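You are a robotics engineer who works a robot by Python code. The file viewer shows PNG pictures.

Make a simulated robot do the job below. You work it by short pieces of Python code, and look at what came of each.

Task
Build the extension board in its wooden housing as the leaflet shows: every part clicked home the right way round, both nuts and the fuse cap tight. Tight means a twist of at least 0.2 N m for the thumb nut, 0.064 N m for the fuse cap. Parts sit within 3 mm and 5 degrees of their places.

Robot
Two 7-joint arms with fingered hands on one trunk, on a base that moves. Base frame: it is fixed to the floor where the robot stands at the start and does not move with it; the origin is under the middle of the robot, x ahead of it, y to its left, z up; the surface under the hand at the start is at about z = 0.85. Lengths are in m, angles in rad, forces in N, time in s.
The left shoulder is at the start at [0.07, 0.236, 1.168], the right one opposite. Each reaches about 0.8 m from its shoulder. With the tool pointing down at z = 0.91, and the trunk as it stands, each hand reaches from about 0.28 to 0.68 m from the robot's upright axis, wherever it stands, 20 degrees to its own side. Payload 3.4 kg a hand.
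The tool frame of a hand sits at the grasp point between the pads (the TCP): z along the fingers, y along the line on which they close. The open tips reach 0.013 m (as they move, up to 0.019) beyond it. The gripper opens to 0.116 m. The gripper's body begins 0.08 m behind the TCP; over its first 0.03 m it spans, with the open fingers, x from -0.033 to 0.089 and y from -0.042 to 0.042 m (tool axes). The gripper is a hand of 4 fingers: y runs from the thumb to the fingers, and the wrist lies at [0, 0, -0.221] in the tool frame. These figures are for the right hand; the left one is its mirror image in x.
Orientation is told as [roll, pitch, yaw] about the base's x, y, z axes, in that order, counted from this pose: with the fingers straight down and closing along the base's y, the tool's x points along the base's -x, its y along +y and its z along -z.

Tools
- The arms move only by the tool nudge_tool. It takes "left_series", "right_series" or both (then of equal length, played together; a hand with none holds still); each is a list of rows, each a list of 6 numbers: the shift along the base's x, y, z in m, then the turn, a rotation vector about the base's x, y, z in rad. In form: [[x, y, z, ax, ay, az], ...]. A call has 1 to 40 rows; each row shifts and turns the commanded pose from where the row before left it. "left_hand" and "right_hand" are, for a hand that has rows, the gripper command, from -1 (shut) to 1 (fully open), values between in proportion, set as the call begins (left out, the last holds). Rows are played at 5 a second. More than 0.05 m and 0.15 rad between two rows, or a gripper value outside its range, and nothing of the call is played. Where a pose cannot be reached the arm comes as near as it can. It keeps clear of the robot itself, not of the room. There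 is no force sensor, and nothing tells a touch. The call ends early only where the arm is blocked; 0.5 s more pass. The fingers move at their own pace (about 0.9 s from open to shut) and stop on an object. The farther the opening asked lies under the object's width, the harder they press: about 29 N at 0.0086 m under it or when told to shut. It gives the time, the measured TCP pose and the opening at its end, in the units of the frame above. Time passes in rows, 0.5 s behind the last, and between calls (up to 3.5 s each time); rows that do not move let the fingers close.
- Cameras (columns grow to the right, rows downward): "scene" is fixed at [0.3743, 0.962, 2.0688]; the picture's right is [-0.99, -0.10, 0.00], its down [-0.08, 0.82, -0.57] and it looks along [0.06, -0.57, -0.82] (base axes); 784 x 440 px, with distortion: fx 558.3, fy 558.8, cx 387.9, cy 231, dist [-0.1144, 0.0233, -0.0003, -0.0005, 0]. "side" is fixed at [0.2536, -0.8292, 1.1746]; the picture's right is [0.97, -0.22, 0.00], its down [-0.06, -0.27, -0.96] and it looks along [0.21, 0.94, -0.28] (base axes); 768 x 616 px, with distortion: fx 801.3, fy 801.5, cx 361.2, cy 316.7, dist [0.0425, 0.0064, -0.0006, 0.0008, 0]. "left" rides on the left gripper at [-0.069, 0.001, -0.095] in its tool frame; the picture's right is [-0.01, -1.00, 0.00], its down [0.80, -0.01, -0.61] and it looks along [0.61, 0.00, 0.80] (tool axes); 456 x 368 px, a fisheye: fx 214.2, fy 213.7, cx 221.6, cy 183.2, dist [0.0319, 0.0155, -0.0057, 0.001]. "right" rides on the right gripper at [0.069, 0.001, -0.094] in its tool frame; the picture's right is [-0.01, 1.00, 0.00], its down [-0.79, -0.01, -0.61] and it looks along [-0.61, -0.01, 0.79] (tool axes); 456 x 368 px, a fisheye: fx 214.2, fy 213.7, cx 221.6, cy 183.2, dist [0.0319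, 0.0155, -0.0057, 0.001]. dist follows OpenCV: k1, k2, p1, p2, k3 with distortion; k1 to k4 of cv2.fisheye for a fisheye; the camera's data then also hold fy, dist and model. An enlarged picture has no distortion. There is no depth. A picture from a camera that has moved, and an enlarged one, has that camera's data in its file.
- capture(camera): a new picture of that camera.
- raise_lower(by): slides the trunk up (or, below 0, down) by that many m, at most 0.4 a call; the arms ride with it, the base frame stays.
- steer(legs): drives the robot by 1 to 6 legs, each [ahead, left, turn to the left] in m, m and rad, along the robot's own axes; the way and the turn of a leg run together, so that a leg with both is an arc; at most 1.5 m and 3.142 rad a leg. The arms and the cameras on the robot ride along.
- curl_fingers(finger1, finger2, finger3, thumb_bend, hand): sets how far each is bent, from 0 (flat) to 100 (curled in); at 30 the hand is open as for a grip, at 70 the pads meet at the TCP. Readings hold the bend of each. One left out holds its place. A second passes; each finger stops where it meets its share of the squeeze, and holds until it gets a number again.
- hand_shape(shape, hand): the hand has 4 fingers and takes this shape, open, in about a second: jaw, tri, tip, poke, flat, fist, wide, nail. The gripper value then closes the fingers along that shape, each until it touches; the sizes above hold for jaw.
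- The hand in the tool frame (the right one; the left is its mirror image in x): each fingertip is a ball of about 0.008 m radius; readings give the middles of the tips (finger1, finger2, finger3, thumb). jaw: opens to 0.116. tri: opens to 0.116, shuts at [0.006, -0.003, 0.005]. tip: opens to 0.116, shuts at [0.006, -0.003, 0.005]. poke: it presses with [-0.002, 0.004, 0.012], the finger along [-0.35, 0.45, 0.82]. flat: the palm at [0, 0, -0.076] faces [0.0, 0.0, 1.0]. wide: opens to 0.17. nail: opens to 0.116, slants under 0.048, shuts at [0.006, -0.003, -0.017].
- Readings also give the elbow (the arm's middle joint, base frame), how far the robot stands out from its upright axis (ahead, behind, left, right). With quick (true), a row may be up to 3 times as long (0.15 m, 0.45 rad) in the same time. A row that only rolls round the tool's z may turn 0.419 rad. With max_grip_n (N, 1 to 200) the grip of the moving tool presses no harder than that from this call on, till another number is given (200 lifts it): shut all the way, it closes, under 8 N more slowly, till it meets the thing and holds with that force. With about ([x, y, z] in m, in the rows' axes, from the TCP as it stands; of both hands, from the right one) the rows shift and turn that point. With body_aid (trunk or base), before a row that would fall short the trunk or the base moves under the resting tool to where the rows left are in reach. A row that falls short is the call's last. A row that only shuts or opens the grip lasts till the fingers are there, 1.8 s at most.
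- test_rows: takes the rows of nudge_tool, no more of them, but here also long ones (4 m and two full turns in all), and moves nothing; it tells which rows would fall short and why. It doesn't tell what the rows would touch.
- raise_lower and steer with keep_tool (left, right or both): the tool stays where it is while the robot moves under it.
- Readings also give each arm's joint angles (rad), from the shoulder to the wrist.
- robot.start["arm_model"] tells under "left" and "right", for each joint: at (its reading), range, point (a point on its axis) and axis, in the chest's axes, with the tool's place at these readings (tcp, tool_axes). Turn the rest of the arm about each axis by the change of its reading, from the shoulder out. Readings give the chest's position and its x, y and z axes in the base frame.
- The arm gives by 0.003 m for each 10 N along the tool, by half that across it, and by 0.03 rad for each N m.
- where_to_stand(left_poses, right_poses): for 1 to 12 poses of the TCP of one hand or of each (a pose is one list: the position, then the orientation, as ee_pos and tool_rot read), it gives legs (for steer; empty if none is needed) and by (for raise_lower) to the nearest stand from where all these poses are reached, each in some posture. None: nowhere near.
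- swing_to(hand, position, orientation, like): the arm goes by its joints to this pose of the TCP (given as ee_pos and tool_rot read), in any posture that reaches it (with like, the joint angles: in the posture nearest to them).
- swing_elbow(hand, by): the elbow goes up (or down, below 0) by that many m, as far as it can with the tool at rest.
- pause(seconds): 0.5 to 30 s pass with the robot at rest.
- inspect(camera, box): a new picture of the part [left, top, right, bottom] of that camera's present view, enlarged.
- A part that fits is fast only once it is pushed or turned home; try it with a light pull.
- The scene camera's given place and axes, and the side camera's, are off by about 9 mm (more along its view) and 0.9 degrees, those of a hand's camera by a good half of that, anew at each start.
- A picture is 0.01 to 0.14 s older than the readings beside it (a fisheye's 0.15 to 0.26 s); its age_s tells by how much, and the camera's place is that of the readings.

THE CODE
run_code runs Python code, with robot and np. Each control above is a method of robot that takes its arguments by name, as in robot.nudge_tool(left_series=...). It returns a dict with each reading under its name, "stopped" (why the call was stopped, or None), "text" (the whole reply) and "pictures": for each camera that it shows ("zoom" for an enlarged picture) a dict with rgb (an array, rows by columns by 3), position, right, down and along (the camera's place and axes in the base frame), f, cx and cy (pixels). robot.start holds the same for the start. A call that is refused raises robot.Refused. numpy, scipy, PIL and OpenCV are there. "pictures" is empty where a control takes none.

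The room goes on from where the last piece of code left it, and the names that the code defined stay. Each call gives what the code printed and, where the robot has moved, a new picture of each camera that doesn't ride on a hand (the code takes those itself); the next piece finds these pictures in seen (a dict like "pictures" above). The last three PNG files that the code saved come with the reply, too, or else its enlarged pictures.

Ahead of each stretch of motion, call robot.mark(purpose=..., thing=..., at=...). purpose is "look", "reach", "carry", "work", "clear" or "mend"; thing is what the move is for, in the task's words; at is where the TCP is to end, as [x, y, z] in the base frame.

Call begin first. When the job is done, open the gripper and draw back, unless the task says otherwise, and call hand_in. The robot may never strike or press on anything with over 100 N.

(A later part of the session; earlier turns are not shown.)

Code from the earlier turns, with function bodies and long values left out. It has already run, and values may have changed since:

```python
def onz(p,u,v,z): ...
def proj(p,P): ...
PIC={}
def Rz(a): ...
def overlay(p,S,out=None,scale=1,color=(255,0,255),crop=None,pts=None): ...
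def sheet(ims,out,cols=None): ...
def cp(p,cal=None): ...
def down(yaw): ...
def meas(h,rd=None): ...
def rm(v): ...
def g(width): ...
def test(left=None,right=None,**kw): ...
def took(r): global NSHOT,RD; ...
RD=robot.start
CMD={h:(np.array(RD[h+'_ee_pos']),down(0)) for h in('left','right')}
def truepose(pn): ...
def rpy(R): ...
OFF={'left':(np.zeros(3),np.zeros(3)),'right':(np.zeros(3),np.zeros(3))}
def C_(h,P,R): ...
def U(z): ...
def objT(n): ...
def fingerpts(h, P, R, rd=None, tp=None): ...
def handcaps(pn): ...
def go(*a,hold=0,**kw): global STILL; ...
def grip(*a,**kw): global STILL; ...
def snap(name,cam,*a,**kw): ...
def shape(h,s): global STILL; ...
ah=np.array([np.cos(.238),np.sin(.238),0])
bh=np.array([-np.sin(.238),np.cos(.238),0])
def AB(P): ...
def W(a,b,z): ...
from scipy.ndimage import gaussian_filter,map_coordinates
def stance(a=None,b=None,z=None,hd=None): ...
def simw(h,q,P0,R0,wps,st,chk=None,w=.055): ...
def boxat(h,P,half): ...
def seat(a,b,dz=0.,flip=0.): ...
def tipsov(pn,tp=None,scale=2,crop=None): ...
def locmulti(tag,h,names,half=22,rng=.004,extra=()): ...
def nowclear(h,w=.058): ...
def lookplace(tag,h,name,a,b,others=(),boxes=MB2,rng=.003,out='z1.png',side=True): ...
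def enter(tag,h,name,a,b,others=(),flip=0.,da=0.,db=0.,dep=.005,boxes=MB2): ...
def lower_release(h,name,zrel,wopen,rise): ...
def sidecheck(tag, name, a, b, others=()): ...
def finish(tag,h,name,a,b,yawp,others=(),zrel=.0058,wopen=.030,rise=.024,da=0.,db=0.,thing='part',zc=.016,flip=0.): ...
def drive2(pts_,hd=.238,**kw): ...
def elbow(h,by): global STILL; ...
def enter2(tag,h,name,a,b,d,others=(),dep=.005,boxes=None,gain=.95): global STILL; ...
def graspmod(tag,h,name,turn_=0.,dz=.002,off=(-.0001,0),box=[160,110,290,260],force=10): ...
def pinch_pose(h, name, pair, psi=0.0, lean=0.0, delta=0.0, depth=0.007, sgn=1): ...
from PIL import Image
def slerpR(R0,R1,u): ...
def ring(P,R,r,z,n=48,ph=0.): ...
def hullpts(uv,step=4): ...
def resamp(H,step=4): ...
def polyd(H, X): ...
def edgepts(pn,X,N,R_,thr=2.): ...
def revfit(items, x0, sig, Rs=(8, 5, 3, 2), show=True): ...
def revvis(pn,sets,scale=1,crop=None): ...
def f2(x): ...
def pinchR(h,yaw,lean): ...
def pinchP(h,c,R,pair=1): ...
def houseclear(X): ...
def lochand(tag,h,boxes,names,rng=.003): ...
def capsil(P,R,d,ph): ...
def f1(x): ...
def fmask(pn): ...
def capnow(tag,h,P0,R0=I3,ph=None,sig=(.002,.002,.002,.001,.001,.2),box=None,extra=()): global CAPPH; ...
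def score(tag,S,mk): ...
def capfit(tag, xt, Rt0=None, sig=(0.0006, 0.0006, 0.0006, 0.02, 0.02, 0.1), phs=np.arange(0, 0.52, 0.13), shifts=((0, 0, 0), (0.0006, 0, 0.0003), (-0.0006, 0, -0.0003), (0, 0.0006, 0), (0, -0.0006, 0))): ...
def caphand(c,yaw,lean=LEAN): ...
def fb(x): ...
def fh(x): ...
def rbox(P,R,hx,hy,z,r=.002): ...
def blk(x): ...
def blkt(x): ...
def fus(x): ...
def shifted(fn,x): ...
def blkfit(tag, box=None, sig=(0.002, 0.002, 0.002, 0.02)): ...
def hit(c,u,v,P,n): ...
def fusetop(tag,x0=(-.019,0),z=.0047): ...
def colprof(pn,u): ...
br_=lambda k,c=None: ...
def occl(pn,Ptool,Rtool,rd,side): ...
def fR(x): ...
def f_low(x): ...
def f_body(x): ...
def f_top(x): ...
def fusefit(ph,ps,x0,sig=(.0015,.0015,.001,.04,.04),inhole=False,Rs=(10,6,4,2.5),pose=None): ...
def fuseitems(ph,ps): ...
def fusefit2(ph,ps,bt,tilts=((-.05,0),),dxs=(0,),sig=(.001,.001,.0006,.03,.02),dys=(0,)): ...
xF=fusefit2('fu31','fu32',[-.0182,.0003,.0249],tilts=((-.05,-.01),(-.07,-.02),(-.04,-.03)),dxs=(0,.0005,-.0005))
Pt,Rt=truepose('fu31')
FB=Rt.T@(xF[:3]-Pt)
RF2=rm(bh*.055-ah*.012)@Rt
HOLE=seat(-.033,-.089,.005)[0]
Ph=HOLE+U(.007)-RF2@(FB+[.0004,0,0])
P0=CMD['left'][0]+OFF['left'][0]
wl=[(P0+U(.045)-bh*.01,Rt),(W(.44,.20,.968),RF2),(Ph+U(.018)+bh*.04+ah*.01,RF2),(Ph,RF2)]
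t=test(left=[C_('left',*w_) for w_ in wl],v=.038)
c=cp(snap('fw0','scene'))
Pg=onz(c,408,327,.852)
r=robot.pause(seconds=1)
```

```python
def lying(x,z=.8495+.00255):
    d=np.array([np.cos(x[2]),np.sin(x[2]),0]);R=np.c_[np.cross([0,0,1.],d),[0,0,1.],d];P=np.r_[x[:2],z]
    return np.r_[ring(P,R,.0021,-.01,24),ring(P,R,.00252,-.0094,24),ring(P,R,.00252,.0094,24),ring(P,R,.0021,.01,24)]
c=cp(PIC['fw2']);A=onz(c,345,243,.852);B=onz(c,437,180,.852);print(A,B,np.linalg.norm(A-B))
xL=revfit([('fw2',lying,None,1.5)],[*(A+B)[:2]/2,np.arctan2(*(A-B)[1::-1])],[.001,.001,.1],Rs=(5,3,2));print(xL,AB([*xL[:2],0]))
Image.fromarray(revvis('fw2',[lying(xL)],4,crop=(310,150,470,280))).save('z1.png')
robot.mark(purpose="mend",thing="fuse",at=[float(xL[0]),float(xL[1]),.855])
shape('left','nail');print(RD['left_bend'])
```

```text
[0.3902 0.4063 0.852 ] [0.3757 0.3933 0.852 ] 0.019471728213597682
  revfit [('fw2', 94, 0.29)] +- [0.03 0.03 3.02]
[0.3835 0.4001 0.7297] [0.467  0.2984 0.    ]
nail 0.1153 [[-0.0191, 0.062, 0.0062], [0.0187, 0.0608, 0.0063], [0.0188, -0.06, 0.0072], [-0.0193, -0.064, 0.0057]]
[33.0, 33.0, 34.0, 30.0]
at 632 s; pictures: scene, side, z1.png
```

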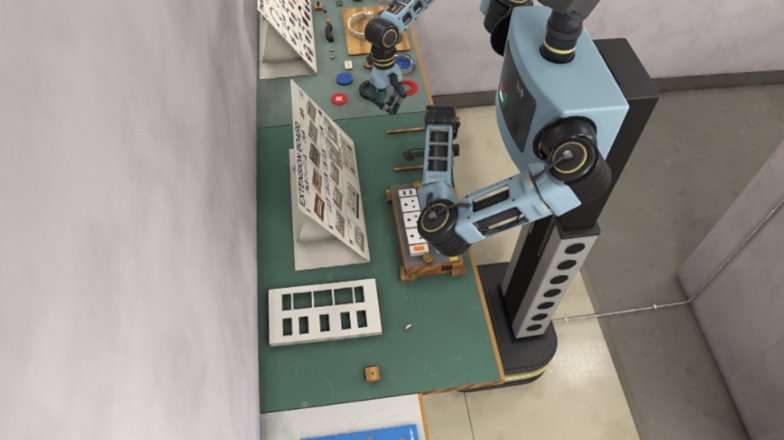

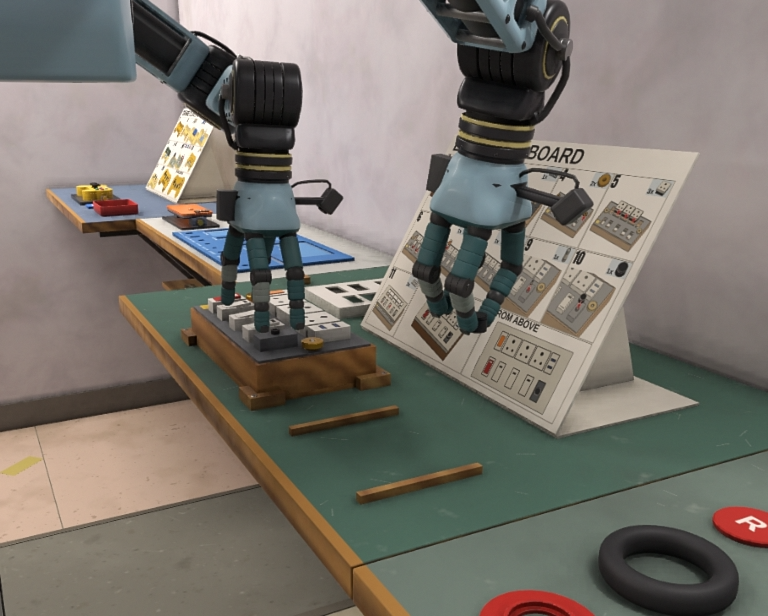

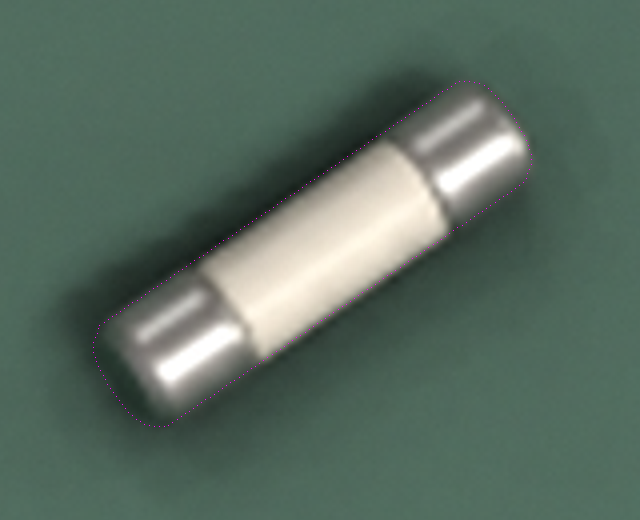

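```python
dL=np.array([np.cos(xL[2]),np.sin(xL[2]),0]);FC=np.r_[xL[:2],.8495+.00255]
RN=down(xL[2]);PN=FC+dL*(.0045+.019);PN[2]=.90;print(AB(PN))
P0=CMD['left'][0]+OFF['left'][0]
wl=[(P0+U(.015)+bh*.04+ah*.02,rm(OFF['left'][1])@CMD['left'][1]),(W(.45,.22,.955),RN),(PN,RN)]
t=test(left=[C_('left',*w_) for w_ in wl],v=.035);assert 'every row is in reach' in t
go(left=[C_('left',*w_) for w_ in wl],lg=g(.015),v=.035,hold=3,blend=.02)
print(RD['left_fingertips'],RD['left_bend'],RD['left_width'])
snap('nl0','left');Image.fromarray(PIC['nl0']['rgb']).resize((912,736)).save('z2.png')
snap('nl1','side',PN+U(.025),45);snap('nl2','scene',PN+U(.02),30);sheet([br_('nl1'),br_('nl2')],'z1.png')
```

```text
[0.4878 0.3095 0.9   ]
14 rows: every row is in reach
left fingertips at the last pose, as now bent (base frame): [[0.375, 0.475, 0.894], [0.347, 0.449, 0.894], [0.427, 0.359, 0.893], [0.458, 0.381, 0.894]]
  left t=636.8 [0.4015 0.4161 0.8984] [-0.003 -0.003  0.732] w 0.015 meas-cmd [-1.  -2.   2.9] [-12.4   0.6  13.9]
    q [ 0.93  1.12 -1.51  1.88 -2.02  1.17 -0.23] elb [0.1595, 0.5516, 1.2514]
[[-0.0192, 0.0157, -0.0175], [0.0191, 0.0149, -0.017], [0.0186, -0.0163, -0.0166], [-0.0188, -0.0155, -0.0168]] [71.0, 71.0, 71.0, 48.0] 0.015
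at 637 s; pictures: scene, side, z2.png, z1.png
```

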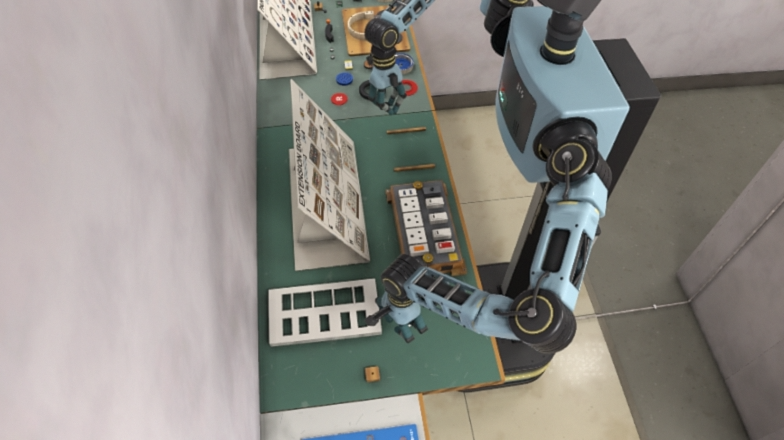

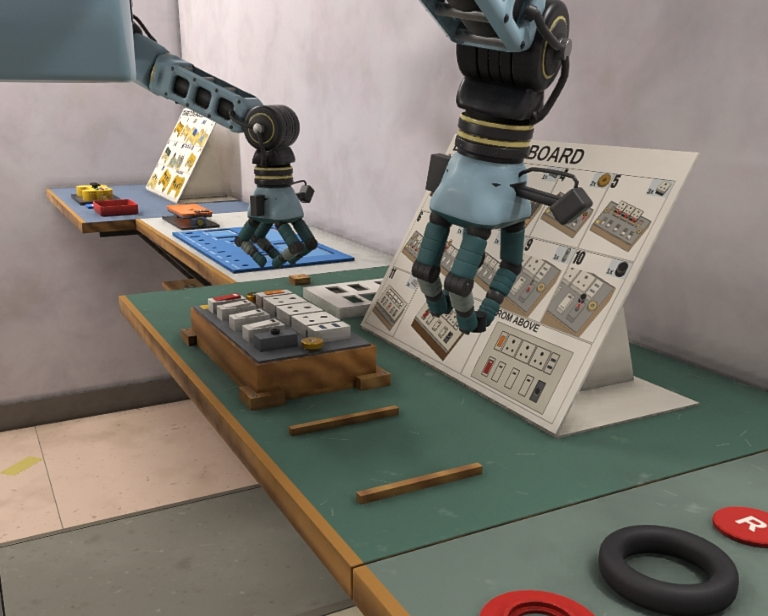

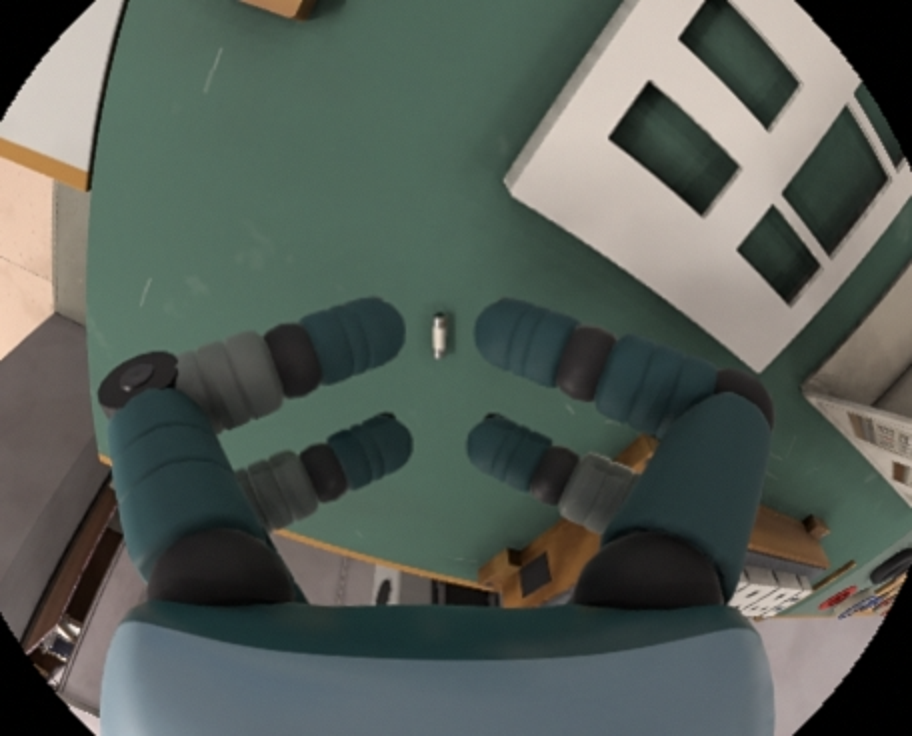

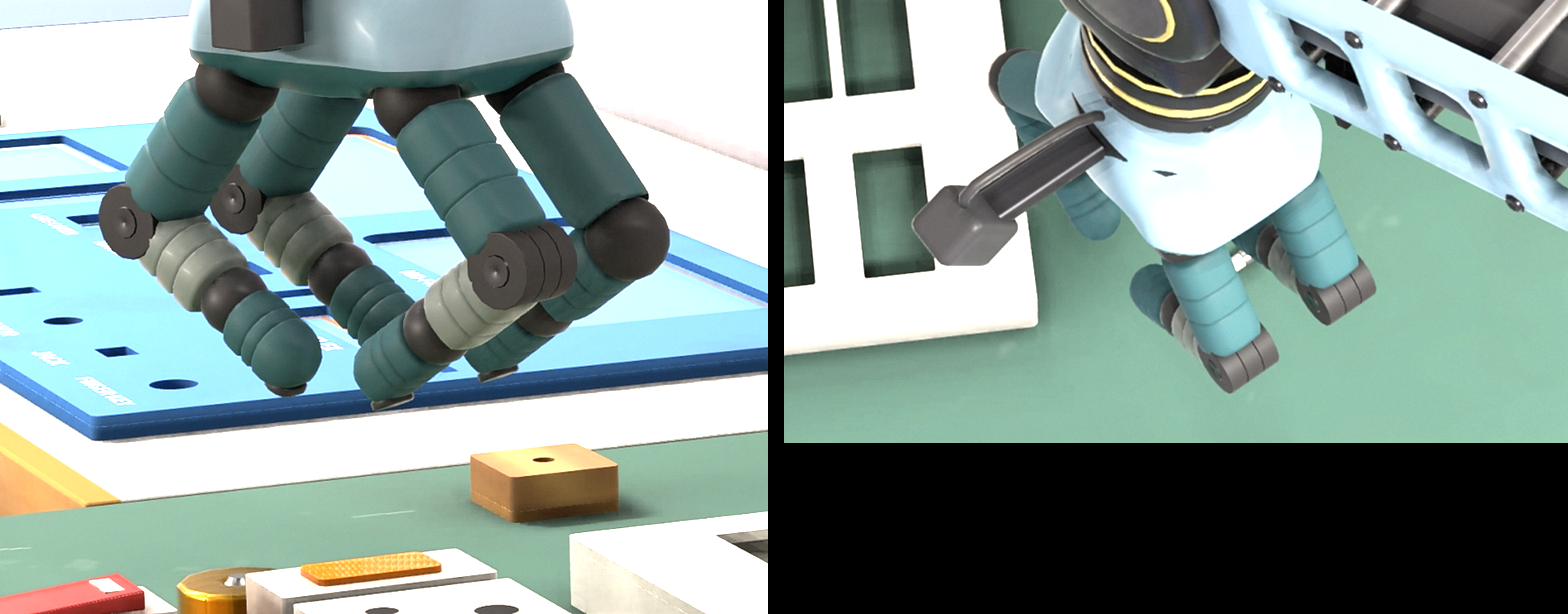

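```python
ns=lochand('nl3','left',[[260,20,420,190]],['cover'],rng=.003)
Pt,Rt=truepose(ns[0]);T=np.array(RD['left_fingertips']);T[:,0]=np.sign(T[:,0])*.019
ctr=Pt+Rt@np.array([.019,0,-.019]);snap('nl4','side',ctr,16)
c=cp(PIC['nl4']);S=[]
for i in (1,2):
    X=Pt+Rt@T[i]
    S+=[(X+Rt@(.008*np.array([0,np.cos(u),np.sin(u)])),X+Rt@(.008*np.array([0,np.cos(u+.1),np.sin(u+.1)]))) for u in np.arange(0,6.28,.2)]
    print(i,proj(c,X))
for yy in np.arange(-.016,.0161,.004): S+=[(Pt+Rt@np.array([.019,yy,-.007]),Pt+Rt@np.array([.019,yy,-.006]))]
a=overlay(PIC['nl4'],S,scale=2,crop=(100,150,700,500));Image.fromarray(np.clip(np.asarray(a)*1.5,0,255).astype(np.uint8)).save('z1.png')
print(Rt.T@(np.array(c['position'])-ctr)/np.linalg.norm(np.array(c['position'])-ctr))
snap('nl5','left',box=[180,180,260,250]);Image.fromarray(np.clip(np.asarray(tipsov('nl5',scale=2))*1.7,0,255).astype(np.uint8)).save('z2.png')
```

```text
fit [0.1]
 true left [0.4008 0.4154 0.9003] [-0.002  -0.0018  0.7317] true-cmd [-1.65 -2.68  4.73] [-12.5   2.2  13.6]
1 [[279.6788 308.4792]]
2 [[507.4984 346.494 ]]
[ 0.7287 -0.6545 -0.2016]
at 637 s; pictures: z1.png, z2.png
```

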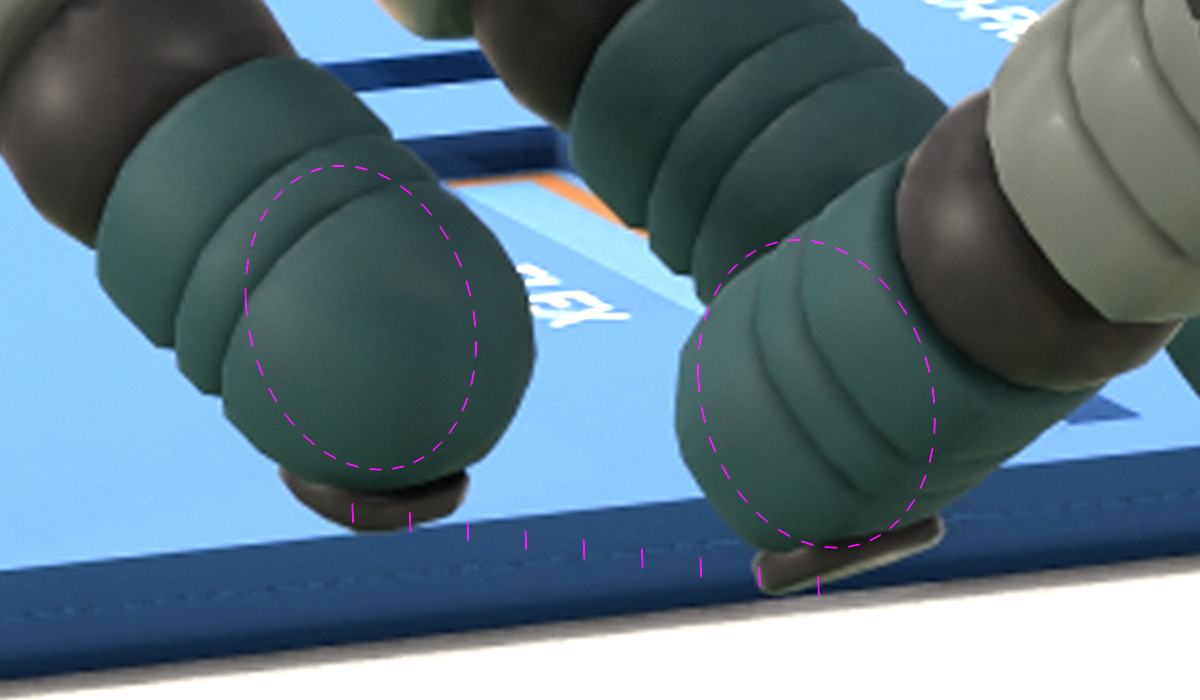

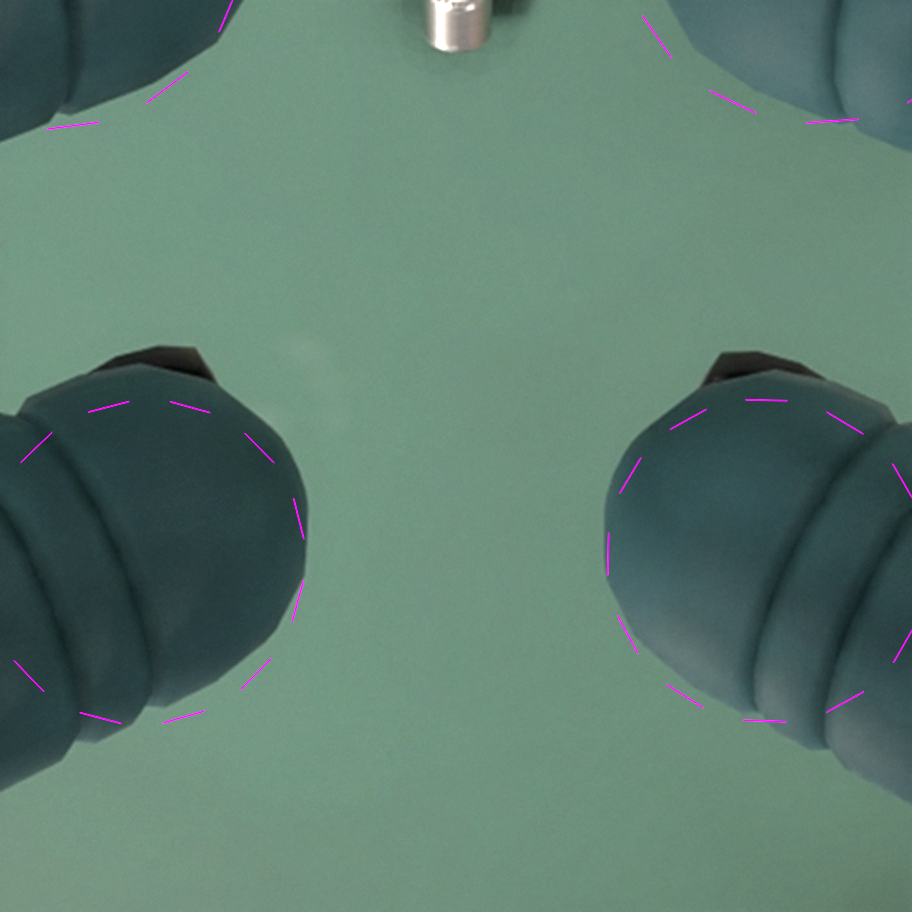

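```python
def liefit(tag,x0,half=22):
    snap(tag,'left',box=boxat('left',np.r_[x0[:2],.852],half));handcaps(tag);fm=fmask(tag);Pt,Rt=truepose(tag)
    f=lambda x:lying(x,x[3]);x=revfit([(tag,f,fm,1.5)],[*x0[:3],.85205],[.002,.002,.05,.0003],Rs=(18,10,5,3,2))
    print(' fuse in tool',np.round(Rt.T@(np.r_[x[:2],x[3]]-Pt)*1000,2),'yaw diff',round((x[2]-rpy(Rt)[2])*1000),np.round(x,4));return x,revvis(tag,[f(x)])
xl,im=liefit('nl6',xL)
dL=np.array([np.cos(xl[2]),np.sin(xl[2]),0]);RN=down(xl[2])@rm(np.array([0,-.015,0]));print([(RN@np.array([x_,0,0]))[2] for x_ in(-.019,.019)])
PN=np.r_[xl[:2],.8495]-RN@np.array([.0235,0,-.0058]);print(AB(PN))
sp=fingerpts('left',PN,RN,tp=T);Pc,Rc=objT('cover');X=(np.array([s[0] for s in sp])-Pc)@Rc;r=np.array([s[1] for s in sp])
print('cover clearance',(np.linalg.norm(np.maximum(np.c_[np.abs(X[:,:2])-[.072,.132],X[:,2]],0),axis=1)-r).min())
sheet([im],'z1.png')
```

```text
revfit [('nl6', 144, 0.41)] +- [0.1  0.09 1.59 0.21]
 fuse in tool [24.41  0.02 49.85] yaw diff -2 [0.3828 0.3991 0.7293 0.8504]
[np.float64(0.0002849893126202337), np.float64(-0.0002849893126202337)]
[0.4868 0.3087 0.8441]
cover clearance 0.00463556413776952
at 637 s; pictures: z1.png
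```

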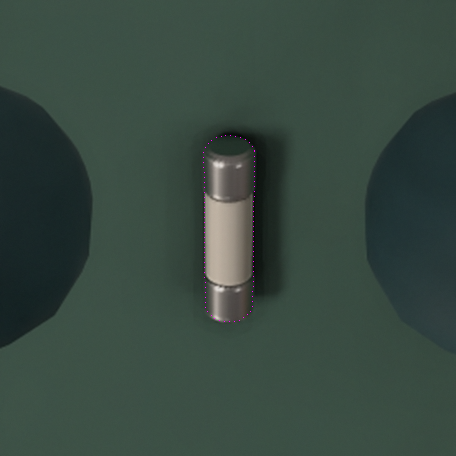

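```python
FC=np.array([.38355,.39995,.8495]);PN=FC-RN@np.array([.0235,0,-.0058])
go(left=[C_('left',PN+U(.0025),RN)],v=.011,hold=3)
ns=lochand('nl7','left',[[260,0,440,190]],['cover'],rng=.003)
def liefit(tag,x0,half=24):
    snap(tag,'left',box=boxat('left',np.r_[x0[:2],.852],half));handcaps(tag);fm=fmask(tag);Pt,Rt=truepose(tag)
    x=revfit([(tag,lying,fm,1.5)],x0[:3],[.002,.002,.05],Rs=(18,10,5,3,2))
    print(' fuse in tool',np.round(Rt.T@(np.r_[x[:2],.85205]-Pt)*1000,2),'yaw diff',round((x[2]-rpy(Rt)[2])*1000),np.round(x,4));return x,revvis(tag,[lying(x)],2)
xl,im=liefit('nl8',np.r_[FC[:2],.7295],half=32);Image.fromarray(np.clip(im*1.6,0,255).astype(np.uint8)).save('z1.png');print(RD['left_fingertips'])
```

```text
left t=638.8 [0.4014 0.4169 0.8456] [ 0.    -0.017  0.725] w 0.015 meas-cmd [-1.4 -1.4  3.8] [-11.2   0.8   9.3]
    q [ 0.85  1.03 -1.55  1.74 -2.1   1.06 -0.24] elb [0.1672, 0.5419, 1.2263]
 fit [0.16]
 true left [0.401  0.4154 0.8464] [-0.001  -0.0167  0.7232] true-cmd [-1.76 -2.9   4.56] [-12.1   0.3   7.5]
  revfit [('nl8', 153, 0.5)] +- [0.01 0.01 1.25]
 fuse in tool [23.31 -0.07 -6.06] yaw diff 9 [0.3835 0.3999 0.7318]
[[-0.0192, 0.0157, -0.0175], [0.0191, 0.0149, -0.017], [0.0186, -0.0163, -0.0166], [-0.0188, -0.0155, -0.0168]]
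at 639 s; pictures: scene, side, z1.png
```

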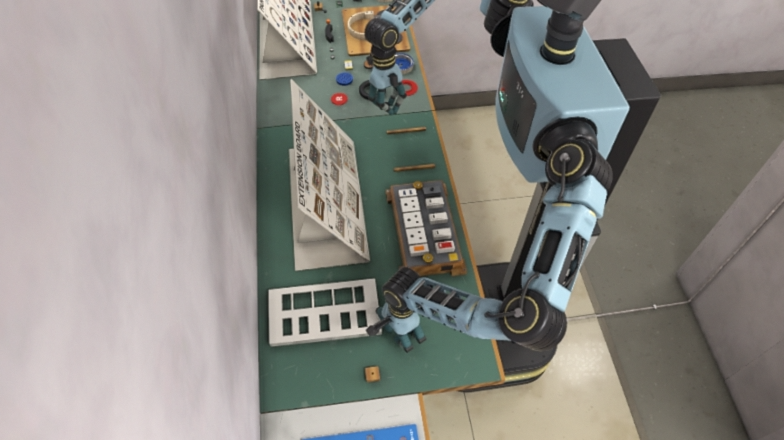

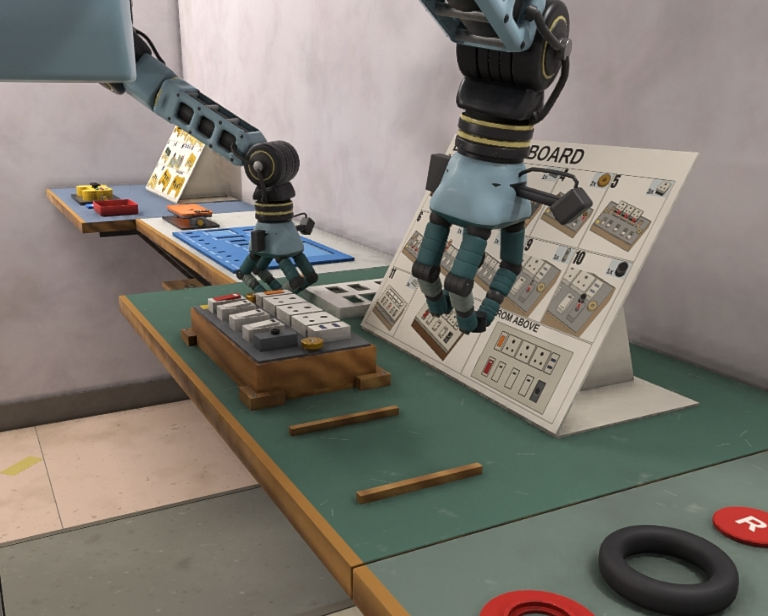

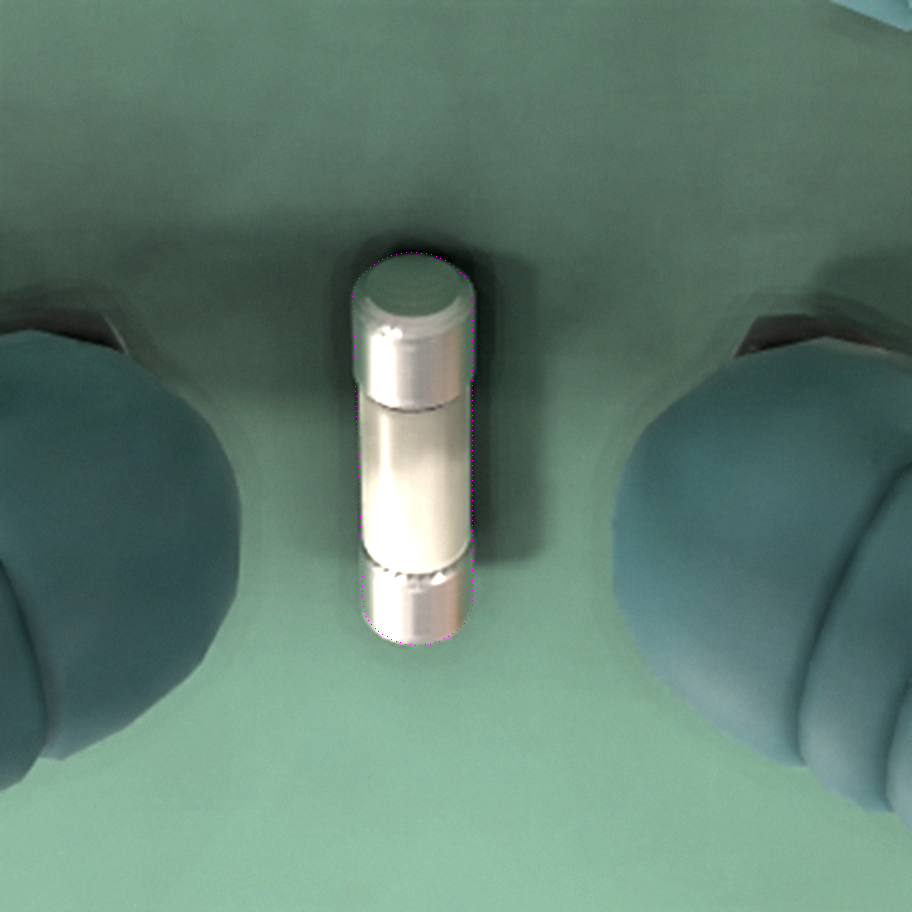

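```python
Pt,Rt=truepose('nl8')
go(left=[(CMD['left'][0]-U(.0032)+Rt[:,1]*.0003,None)],v=.002,hold=1);print(RD['left_fingertips'])
grip('left',-1,force=5,rows=4);print(RD['left_fingertips'],RD['left_bend'])
ns=lochand('nl9','left',[[260,0,440,190]],['cover'],rng=.002)
snap('nl10','left',box=[190,180,255,245]);Image.fromarray(np.asarray(Image.fromarray(br_('nl10')).resize((912,912),Image.BICUBIC))).save('z1.png')
```

```text
left t=639.7 [0.4018 0.4166 0.8427] [ 0.    -0.016  0.725] w 0.015 meas-cmd [-0.8 -2.   4.1] [-11.8   1.5   9.3]
    q [ 0.85  1.02 -1.55  1.73 -2.1   1.05 -0.24] elb [0.169, 0.5376, 1.2279]
[[-0.0192, 0.0157, -0.0175], [0.0191, 0.0149, -0.017], [0.0186, -0.0163, -0.0166], [-0.0188, -0.0155, -0.0168]]
  left t=641.1 [0.4019 0.4165 0.8429] [ 0.    -0.017  0.725] w 0.0 meas-cmd [-0.7 -2.1  4.3] [-11.2   0.8   9.3]
[[-0.0191, 0.0059, -0.0183], [0.0183, 0.006, -0.0185], [0.0184, -0.0059, -0.0178], [-0.0188, -0.0056, -0.0188]] [76.0, 76.0, 76.0, 54.0]
 fit [0.18]
 true left [0.401  0.4152 0.8437] [-0.0017 -0.0172  0.7233] true-cmd [-1.6  -3.41  5.11] [-12.3  -0.5   7.6]
at 641 s; pictures: scene, side, z1.png
```

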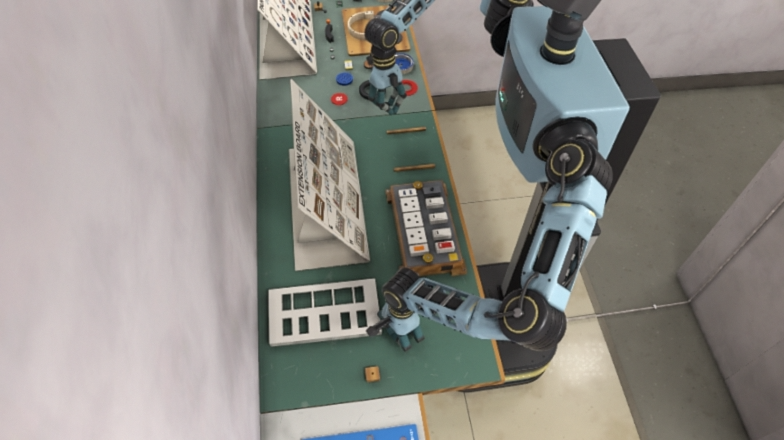

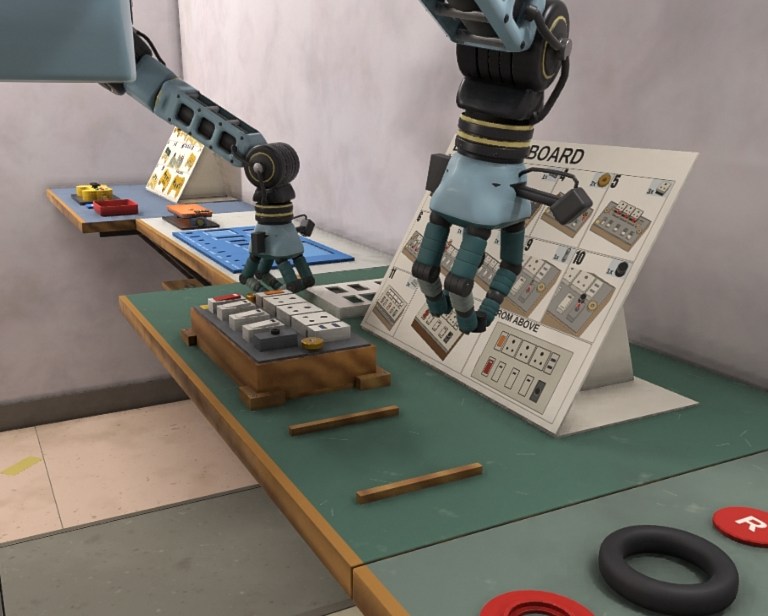

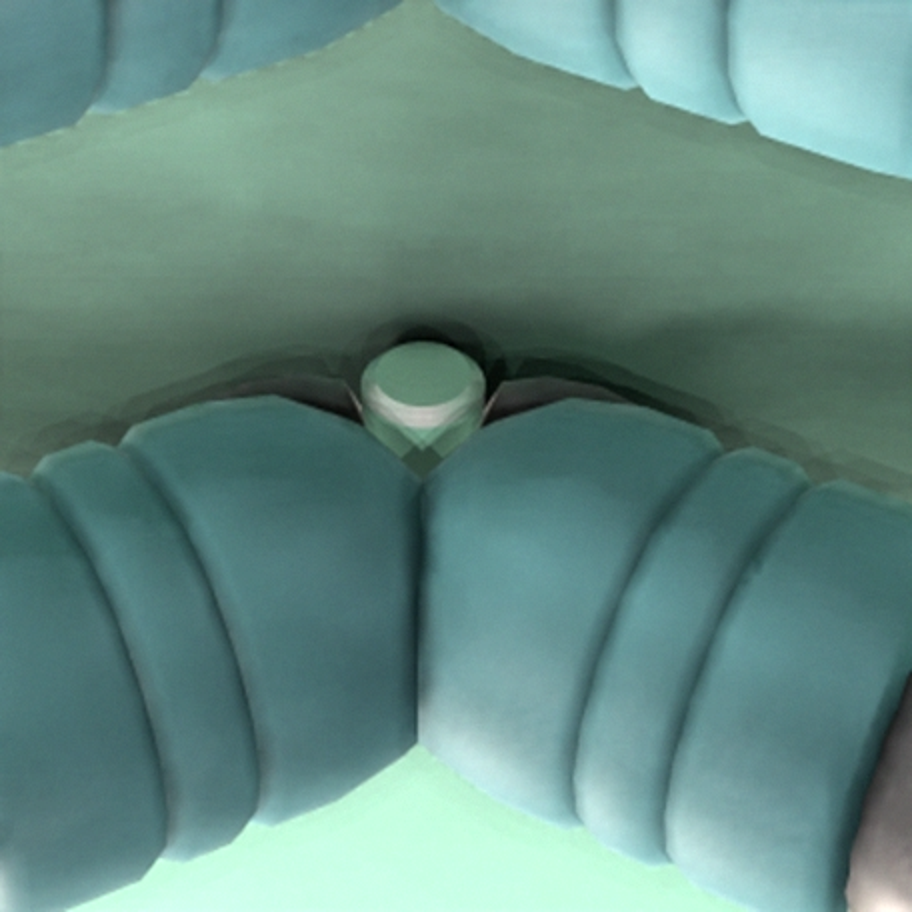

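```python
go(left=[(CMD['left'][0]+U(.008),None)],v=.004,hold=2);print(RD['left_fingertips'])
snap('nl11','left',box=[190,180,255,245]);Image.fromarray(np.asarray(Image.fromarray(br_('nl11')).resize((912,912),Image.BICUBIC))).save('z1.png')
```

```text
left t=642.2 [0.4019 0.4164 0.8508] [ 0.    -0.017  0.725] w 0.0 meas-cmd [-0.7 -2.2  4.2] [-11.2   0.8   9.3]
    q [ 0.86  1.04 -1.54  1.76 -2.1   1.07 -0.23] elb [0.1676, 0.5418, 1.2298]
[[-0.0191, 0.0059, -0.0183], [0.0183, 0.006, -0.0185], [0.0184, -0.0059, -0.0178], [-0.0188, -0.0056, -0.0188]]
at 642 s; pictures: scene, side, z1.png
```

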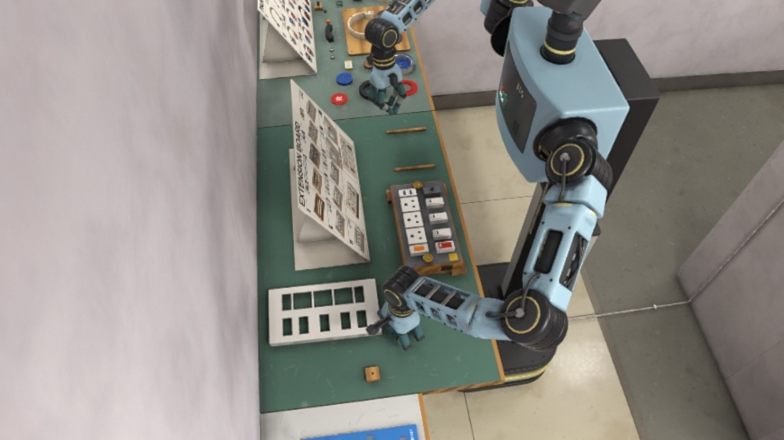

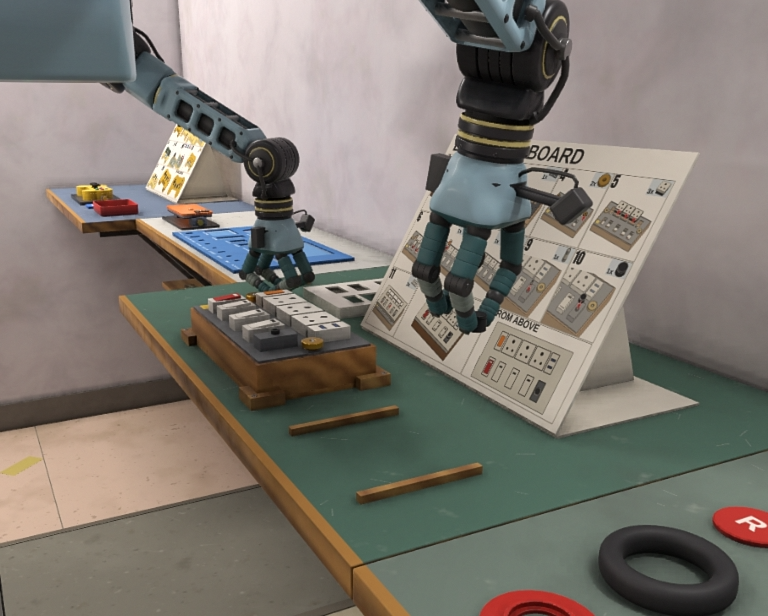

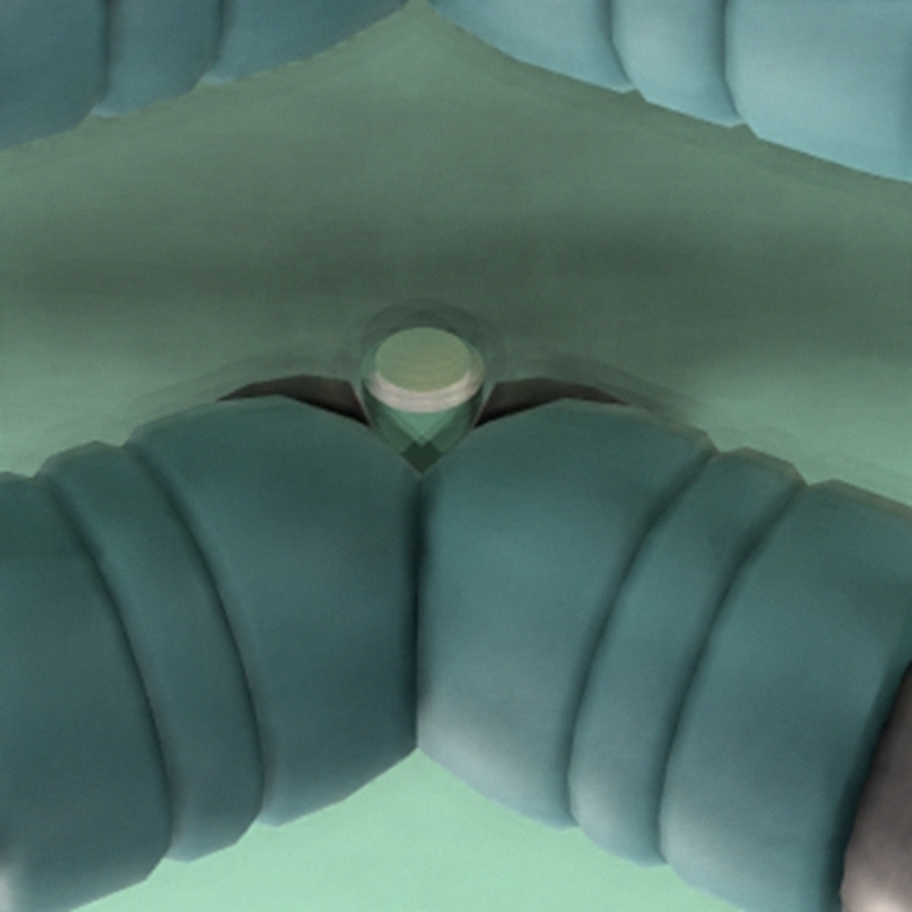

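```python
def colp(pn,u,lo,hi,th=1.5):
    a=np.asarray(PIC[pn]['rgb']).astype(float)[:,u-3:u+4].mean((1,2));g_=np.gradient(gaussian_filter(a,1));idx=[i for i in range(lo,hi) if abs(g_[i])>th and abs(g_[i])>=abs(g_[i-1]) and abs(g_[i])>abs(g_[i+1])]
    return [(float(round(i+.5*(abs(g_[i-1])-abs(g_[i+1]))/(abs(g_[i-1])-2*abs(g_[i])+abs(g_[i+1])),1)),int(round(g_[i]))) for i in idx]
r=robot.pause(seconds=4);took(r);snap('nl12','left',box=[190,180,255,245])
for k in('nl10','nl11','nl12'): print(colp(k,211,140,250))
sheet([np.asarray(Image.fromarray(br_(k)[130:270,140:280]).resize((520,520),Image.BICUBIC)) for k in('nl10','nl11','nl12')],'z1.png');print(RD['left_fingertips'])
```

```text
[(156.2, -2), (161.9, -4), (166.6, -2), (170.5, 12), (202.9, 13), (213.5, -7), (222.8, -7), (241.2, -2)]
[(154.6, -2), (163.3, 7), (195.3, 6), (205.7, -8), (220.7, -6), (234.9, 3), (239.4, -2)]
[(154.4, -2), (163.3, 6), (195.2, 6), (199.6, 2), (205.7, -9), (220.6, -7), (234.9, 3), (239.4, -2)]
[[-0.0191, 0.0059, -0.0183], [0.0183, 0.006, -0.0185], [0.0184, -0.0059, -0.0178], [-0.0188, -0.0056, -0.0188]]
at 646 s; pictures: scene, side, z1.png
```

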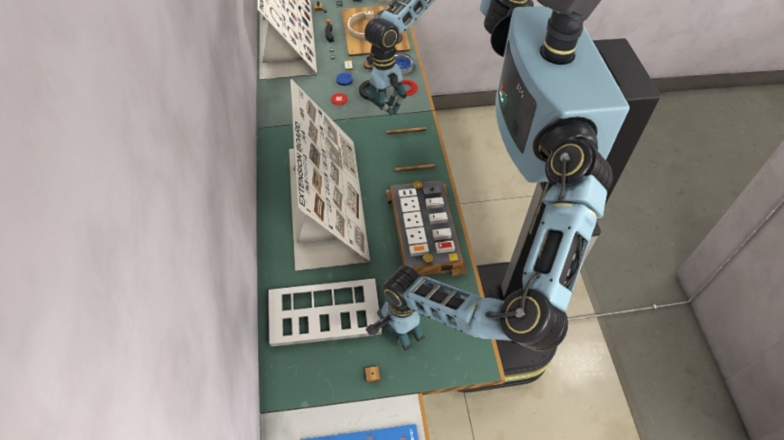

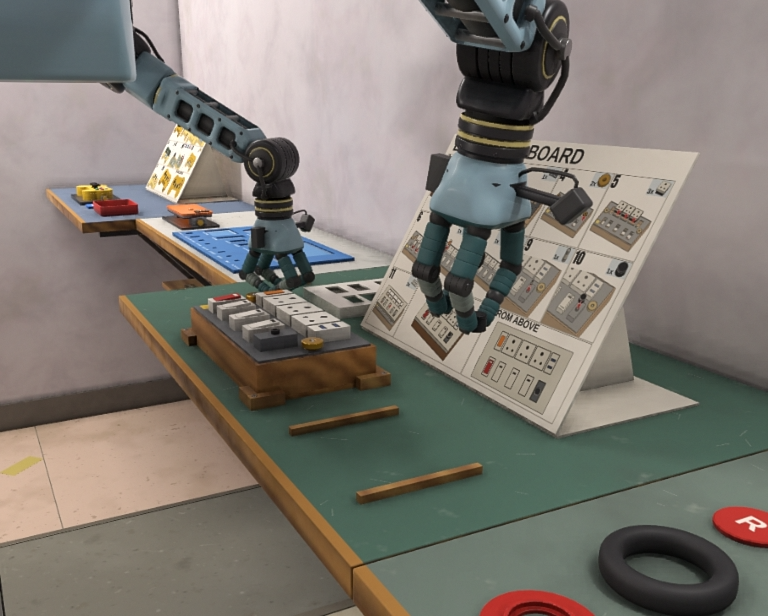

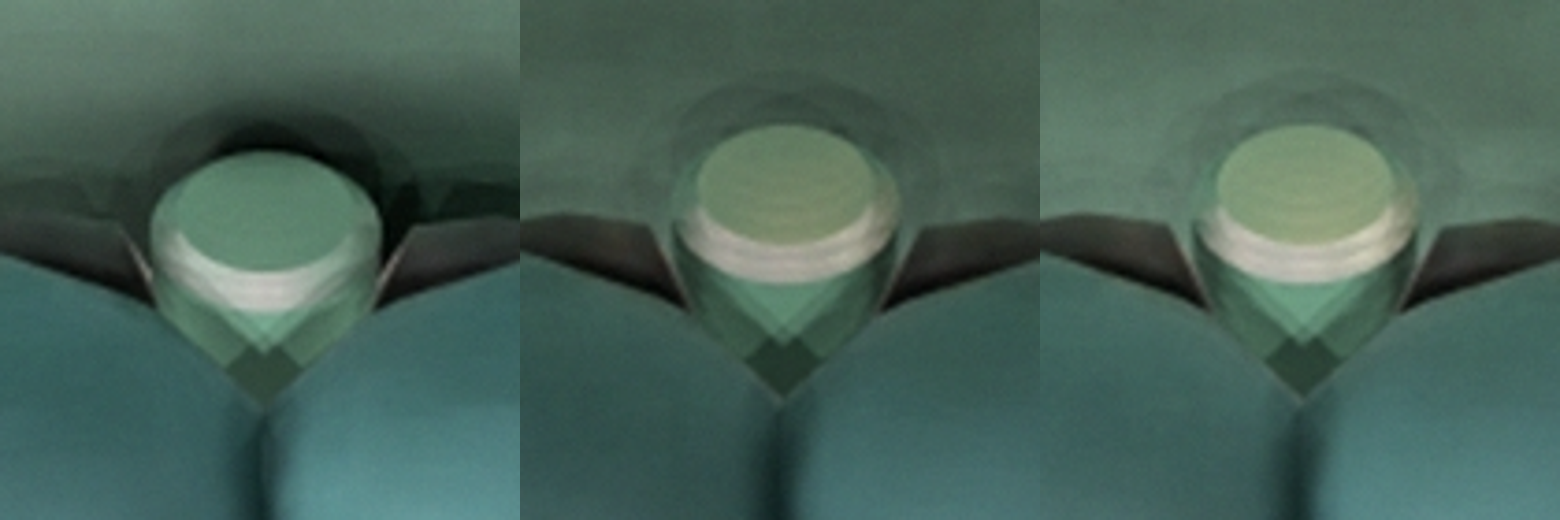

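```python
def flatR(psi,pitch=0.):
    # fingers level, pointing psi off +a, tool x down; pitch>0 lifts the wrist
    return Rz(.238+psi)@rm(np.array([0,-(np.pi/2-pitch),0]))@down(0.)
FBn=np.array([.0333,0,-.0075])
P0=CMD['left'][0]+OFF['left'][0];R0=rm(OFF['left'][1])@CMD['left'][1]
def npath(psi,hov=.012,pitch=.04):
    Rf=flatR(psi,pitch);Pf=HOLE+U(hov)-Rf@FBn
    return [(P0+U(.05)-ah*.01,R0),(W(.45,.27,.94),flatR(.25,1.1)),(W(.43,.24,.975),flatR(-.05,.5)),(W(.40,.17,.99),flatR(psi*.7,.1)),(Pf+U(.018)+bh*.04,Rf),(Pf,Rf)]
for psi in (-.2,-.4):
    wl=npath(psi);st=stance();q=np.array(RD['left_joint angles']);Pq,Rq=meas('left');print(psi,np.round(wl[-1][1],2).tolist())
    for w_ in wl:
        q,worst,pts,cl,qs=simw('left',q,Pq,Rq,[w_],st,chk=True);print(AB(w_[0]),np.round(q,2),round(worst,4),'elb',AB(pts[3]),'wrist',AB(pts[5]));Pq,Rq=w_
    t=test(left=[C_('left',*w_) for w_ in wl],v=.025)
print(robot.start['arm_model']['left']['range'])
```

```text
-0.2 [[-0.04, -0.04, 1.0], [-0.0, 1.0, 0.04], [-1.0, 0.0, -0.04]]
[0.4776 0.3089 0.9017] [ 0.91  1.15 -1.51  1.93 -2.06  1.16 -0.2 ] 0.0 elb [0.2783 0.5014 1.2536] wrist [0.474  0.3074 1.1231]
[0.45 0.27 0.94] [ 0.81  1.21 -1.64  2.37 -2.84  1.27  0.12] 0.0 elb [0.2551 0.5103 1.2518] wrist [0.3527 0.2451 1.1373]
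[0.43  0.24  0.975] [ 1.54  0.23 -2.57  2.43 -2.86  1.91  1.03] 0.11 elb [0.4368 0.3107 1.3058] wrist [0.2532 0.1465 1.1261]
[0.4  0.17 0.99] [ 1.57 -0.08 -2.57  2.32 -2.86  2.01  1.14] 0.1495 elb [0.4391 0.227  1.3135] wrist [0.243  0.111  1.1109]
[ 0.356  -0.0186  0.9805] [ 1.36 -0.4  -2.57  1.98 -2.86  2.01  1.08] 0.1465 elb [0.4034 0.1428 1.2637] wrist [0.2084 0.0348 1.0557]
[ 0.356  -0.0586  0.9625] [ 1.3  -0.4  -2.57  1.91 -2.86  2.01  1.06] 0.1368 elb [0.3979 0.1429 1.2477] wrist [0.2054 0.0234 1.0437]
26 rows: left hand would fall short: row 8, 9, 10, 11, 12, 13, 14, 15 (row 8: joint 5 at its end (1 is at the shoulder); short by 0.011 m and 0.122 rad; another posture of the arm reaches the last pose; with body_aid the robot looks for a place from which the rows are in reach)
left fingertips at the last pose, as now bent (base frame): [[0.343, 0.034, 0.981], [0.341, 0.034, 0.943], [0.342, 0.022, 0.943], [0.343, 0.022, 0.981]]
-0.4 [[-0.04, 0.16, 0.99], [0.01, 0.99, -0.16], [-1.0, 0.0, -0.04]]
[0.4776 0.3089 0.9017] [ 0.91  1.15 -1.51  1.93 -2.06  1.16 -0.2 ] 0.0 elb [0.2783 0.5014 1.2536] wrist [0.474  0.3074 1.1231]
[0.45 0.27 0.94] [ 0.81  1.21 -1.64  2.37 -2.84  1.27  0.12] 0.0 elb [0.2551 0.5103 1.2518] wrist [0.3527 0.2451 1.1373]
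[0.43  0.24  0.975] [ 1.54  0.23 -2.57  2.43 -2.86  1.91  1.03] 0.11 elb [0.4368 0.3107 1.3058] wrist [0.2532 0.1465 1.1261]
[0.4  0.17 0.99] [ 1.64 -0.14 -2.57  2.41 -2.86  2.01  1.14] 0.1653 elb [0.4372 0.2096 1.3322] wrist [0.2301 0.1178 1.1281]
[ 0.3555 -0.0203  0.9805] [ 1.47 -0.4  -2.57  2.13 -2.86  2.01  1.1 ] 0.1618 elb [0.4097 0.1428 1.2886] wrist [0.2033 0.0605 1.0799]
[ 0.3555 -0.0603  0.9625] [ 1.39 -0.4  -2.57  2.05 -2.86  2.01  1.06] 0.1553 elb [0.4054 0.1428 1.2703] wrist [0.2003 0.0466 1.0662]
26 rows: left hand would fall short: row 8, 9, 10, 11, 12, 13, 14, 15 (row 8: joint 5 at its end (1 is at the shoulder); short by 0.011 m and 0.122 rad; another posture of the arm reaches the last pose; with body_aid the robot looks for a place from which the rows are in reach)
left fingertips at the last pose, as now bent (base frame): [[0.345, 0.036, 0.981], [0.343, 0.036, 0.943], [0.341, 0.024, 0.943], [0.343, 0.024, 0.981]]
[[-1.15192, 2.96706], [-0.40143, 2.56563], [-2.56563, 2.56563], [0.03491, 2.51327], [-2.86234, 2.86234], [-2.00713, 2.00713], [-3.00197, 3.00197]]
at 646 s; pictures: scene, side
```

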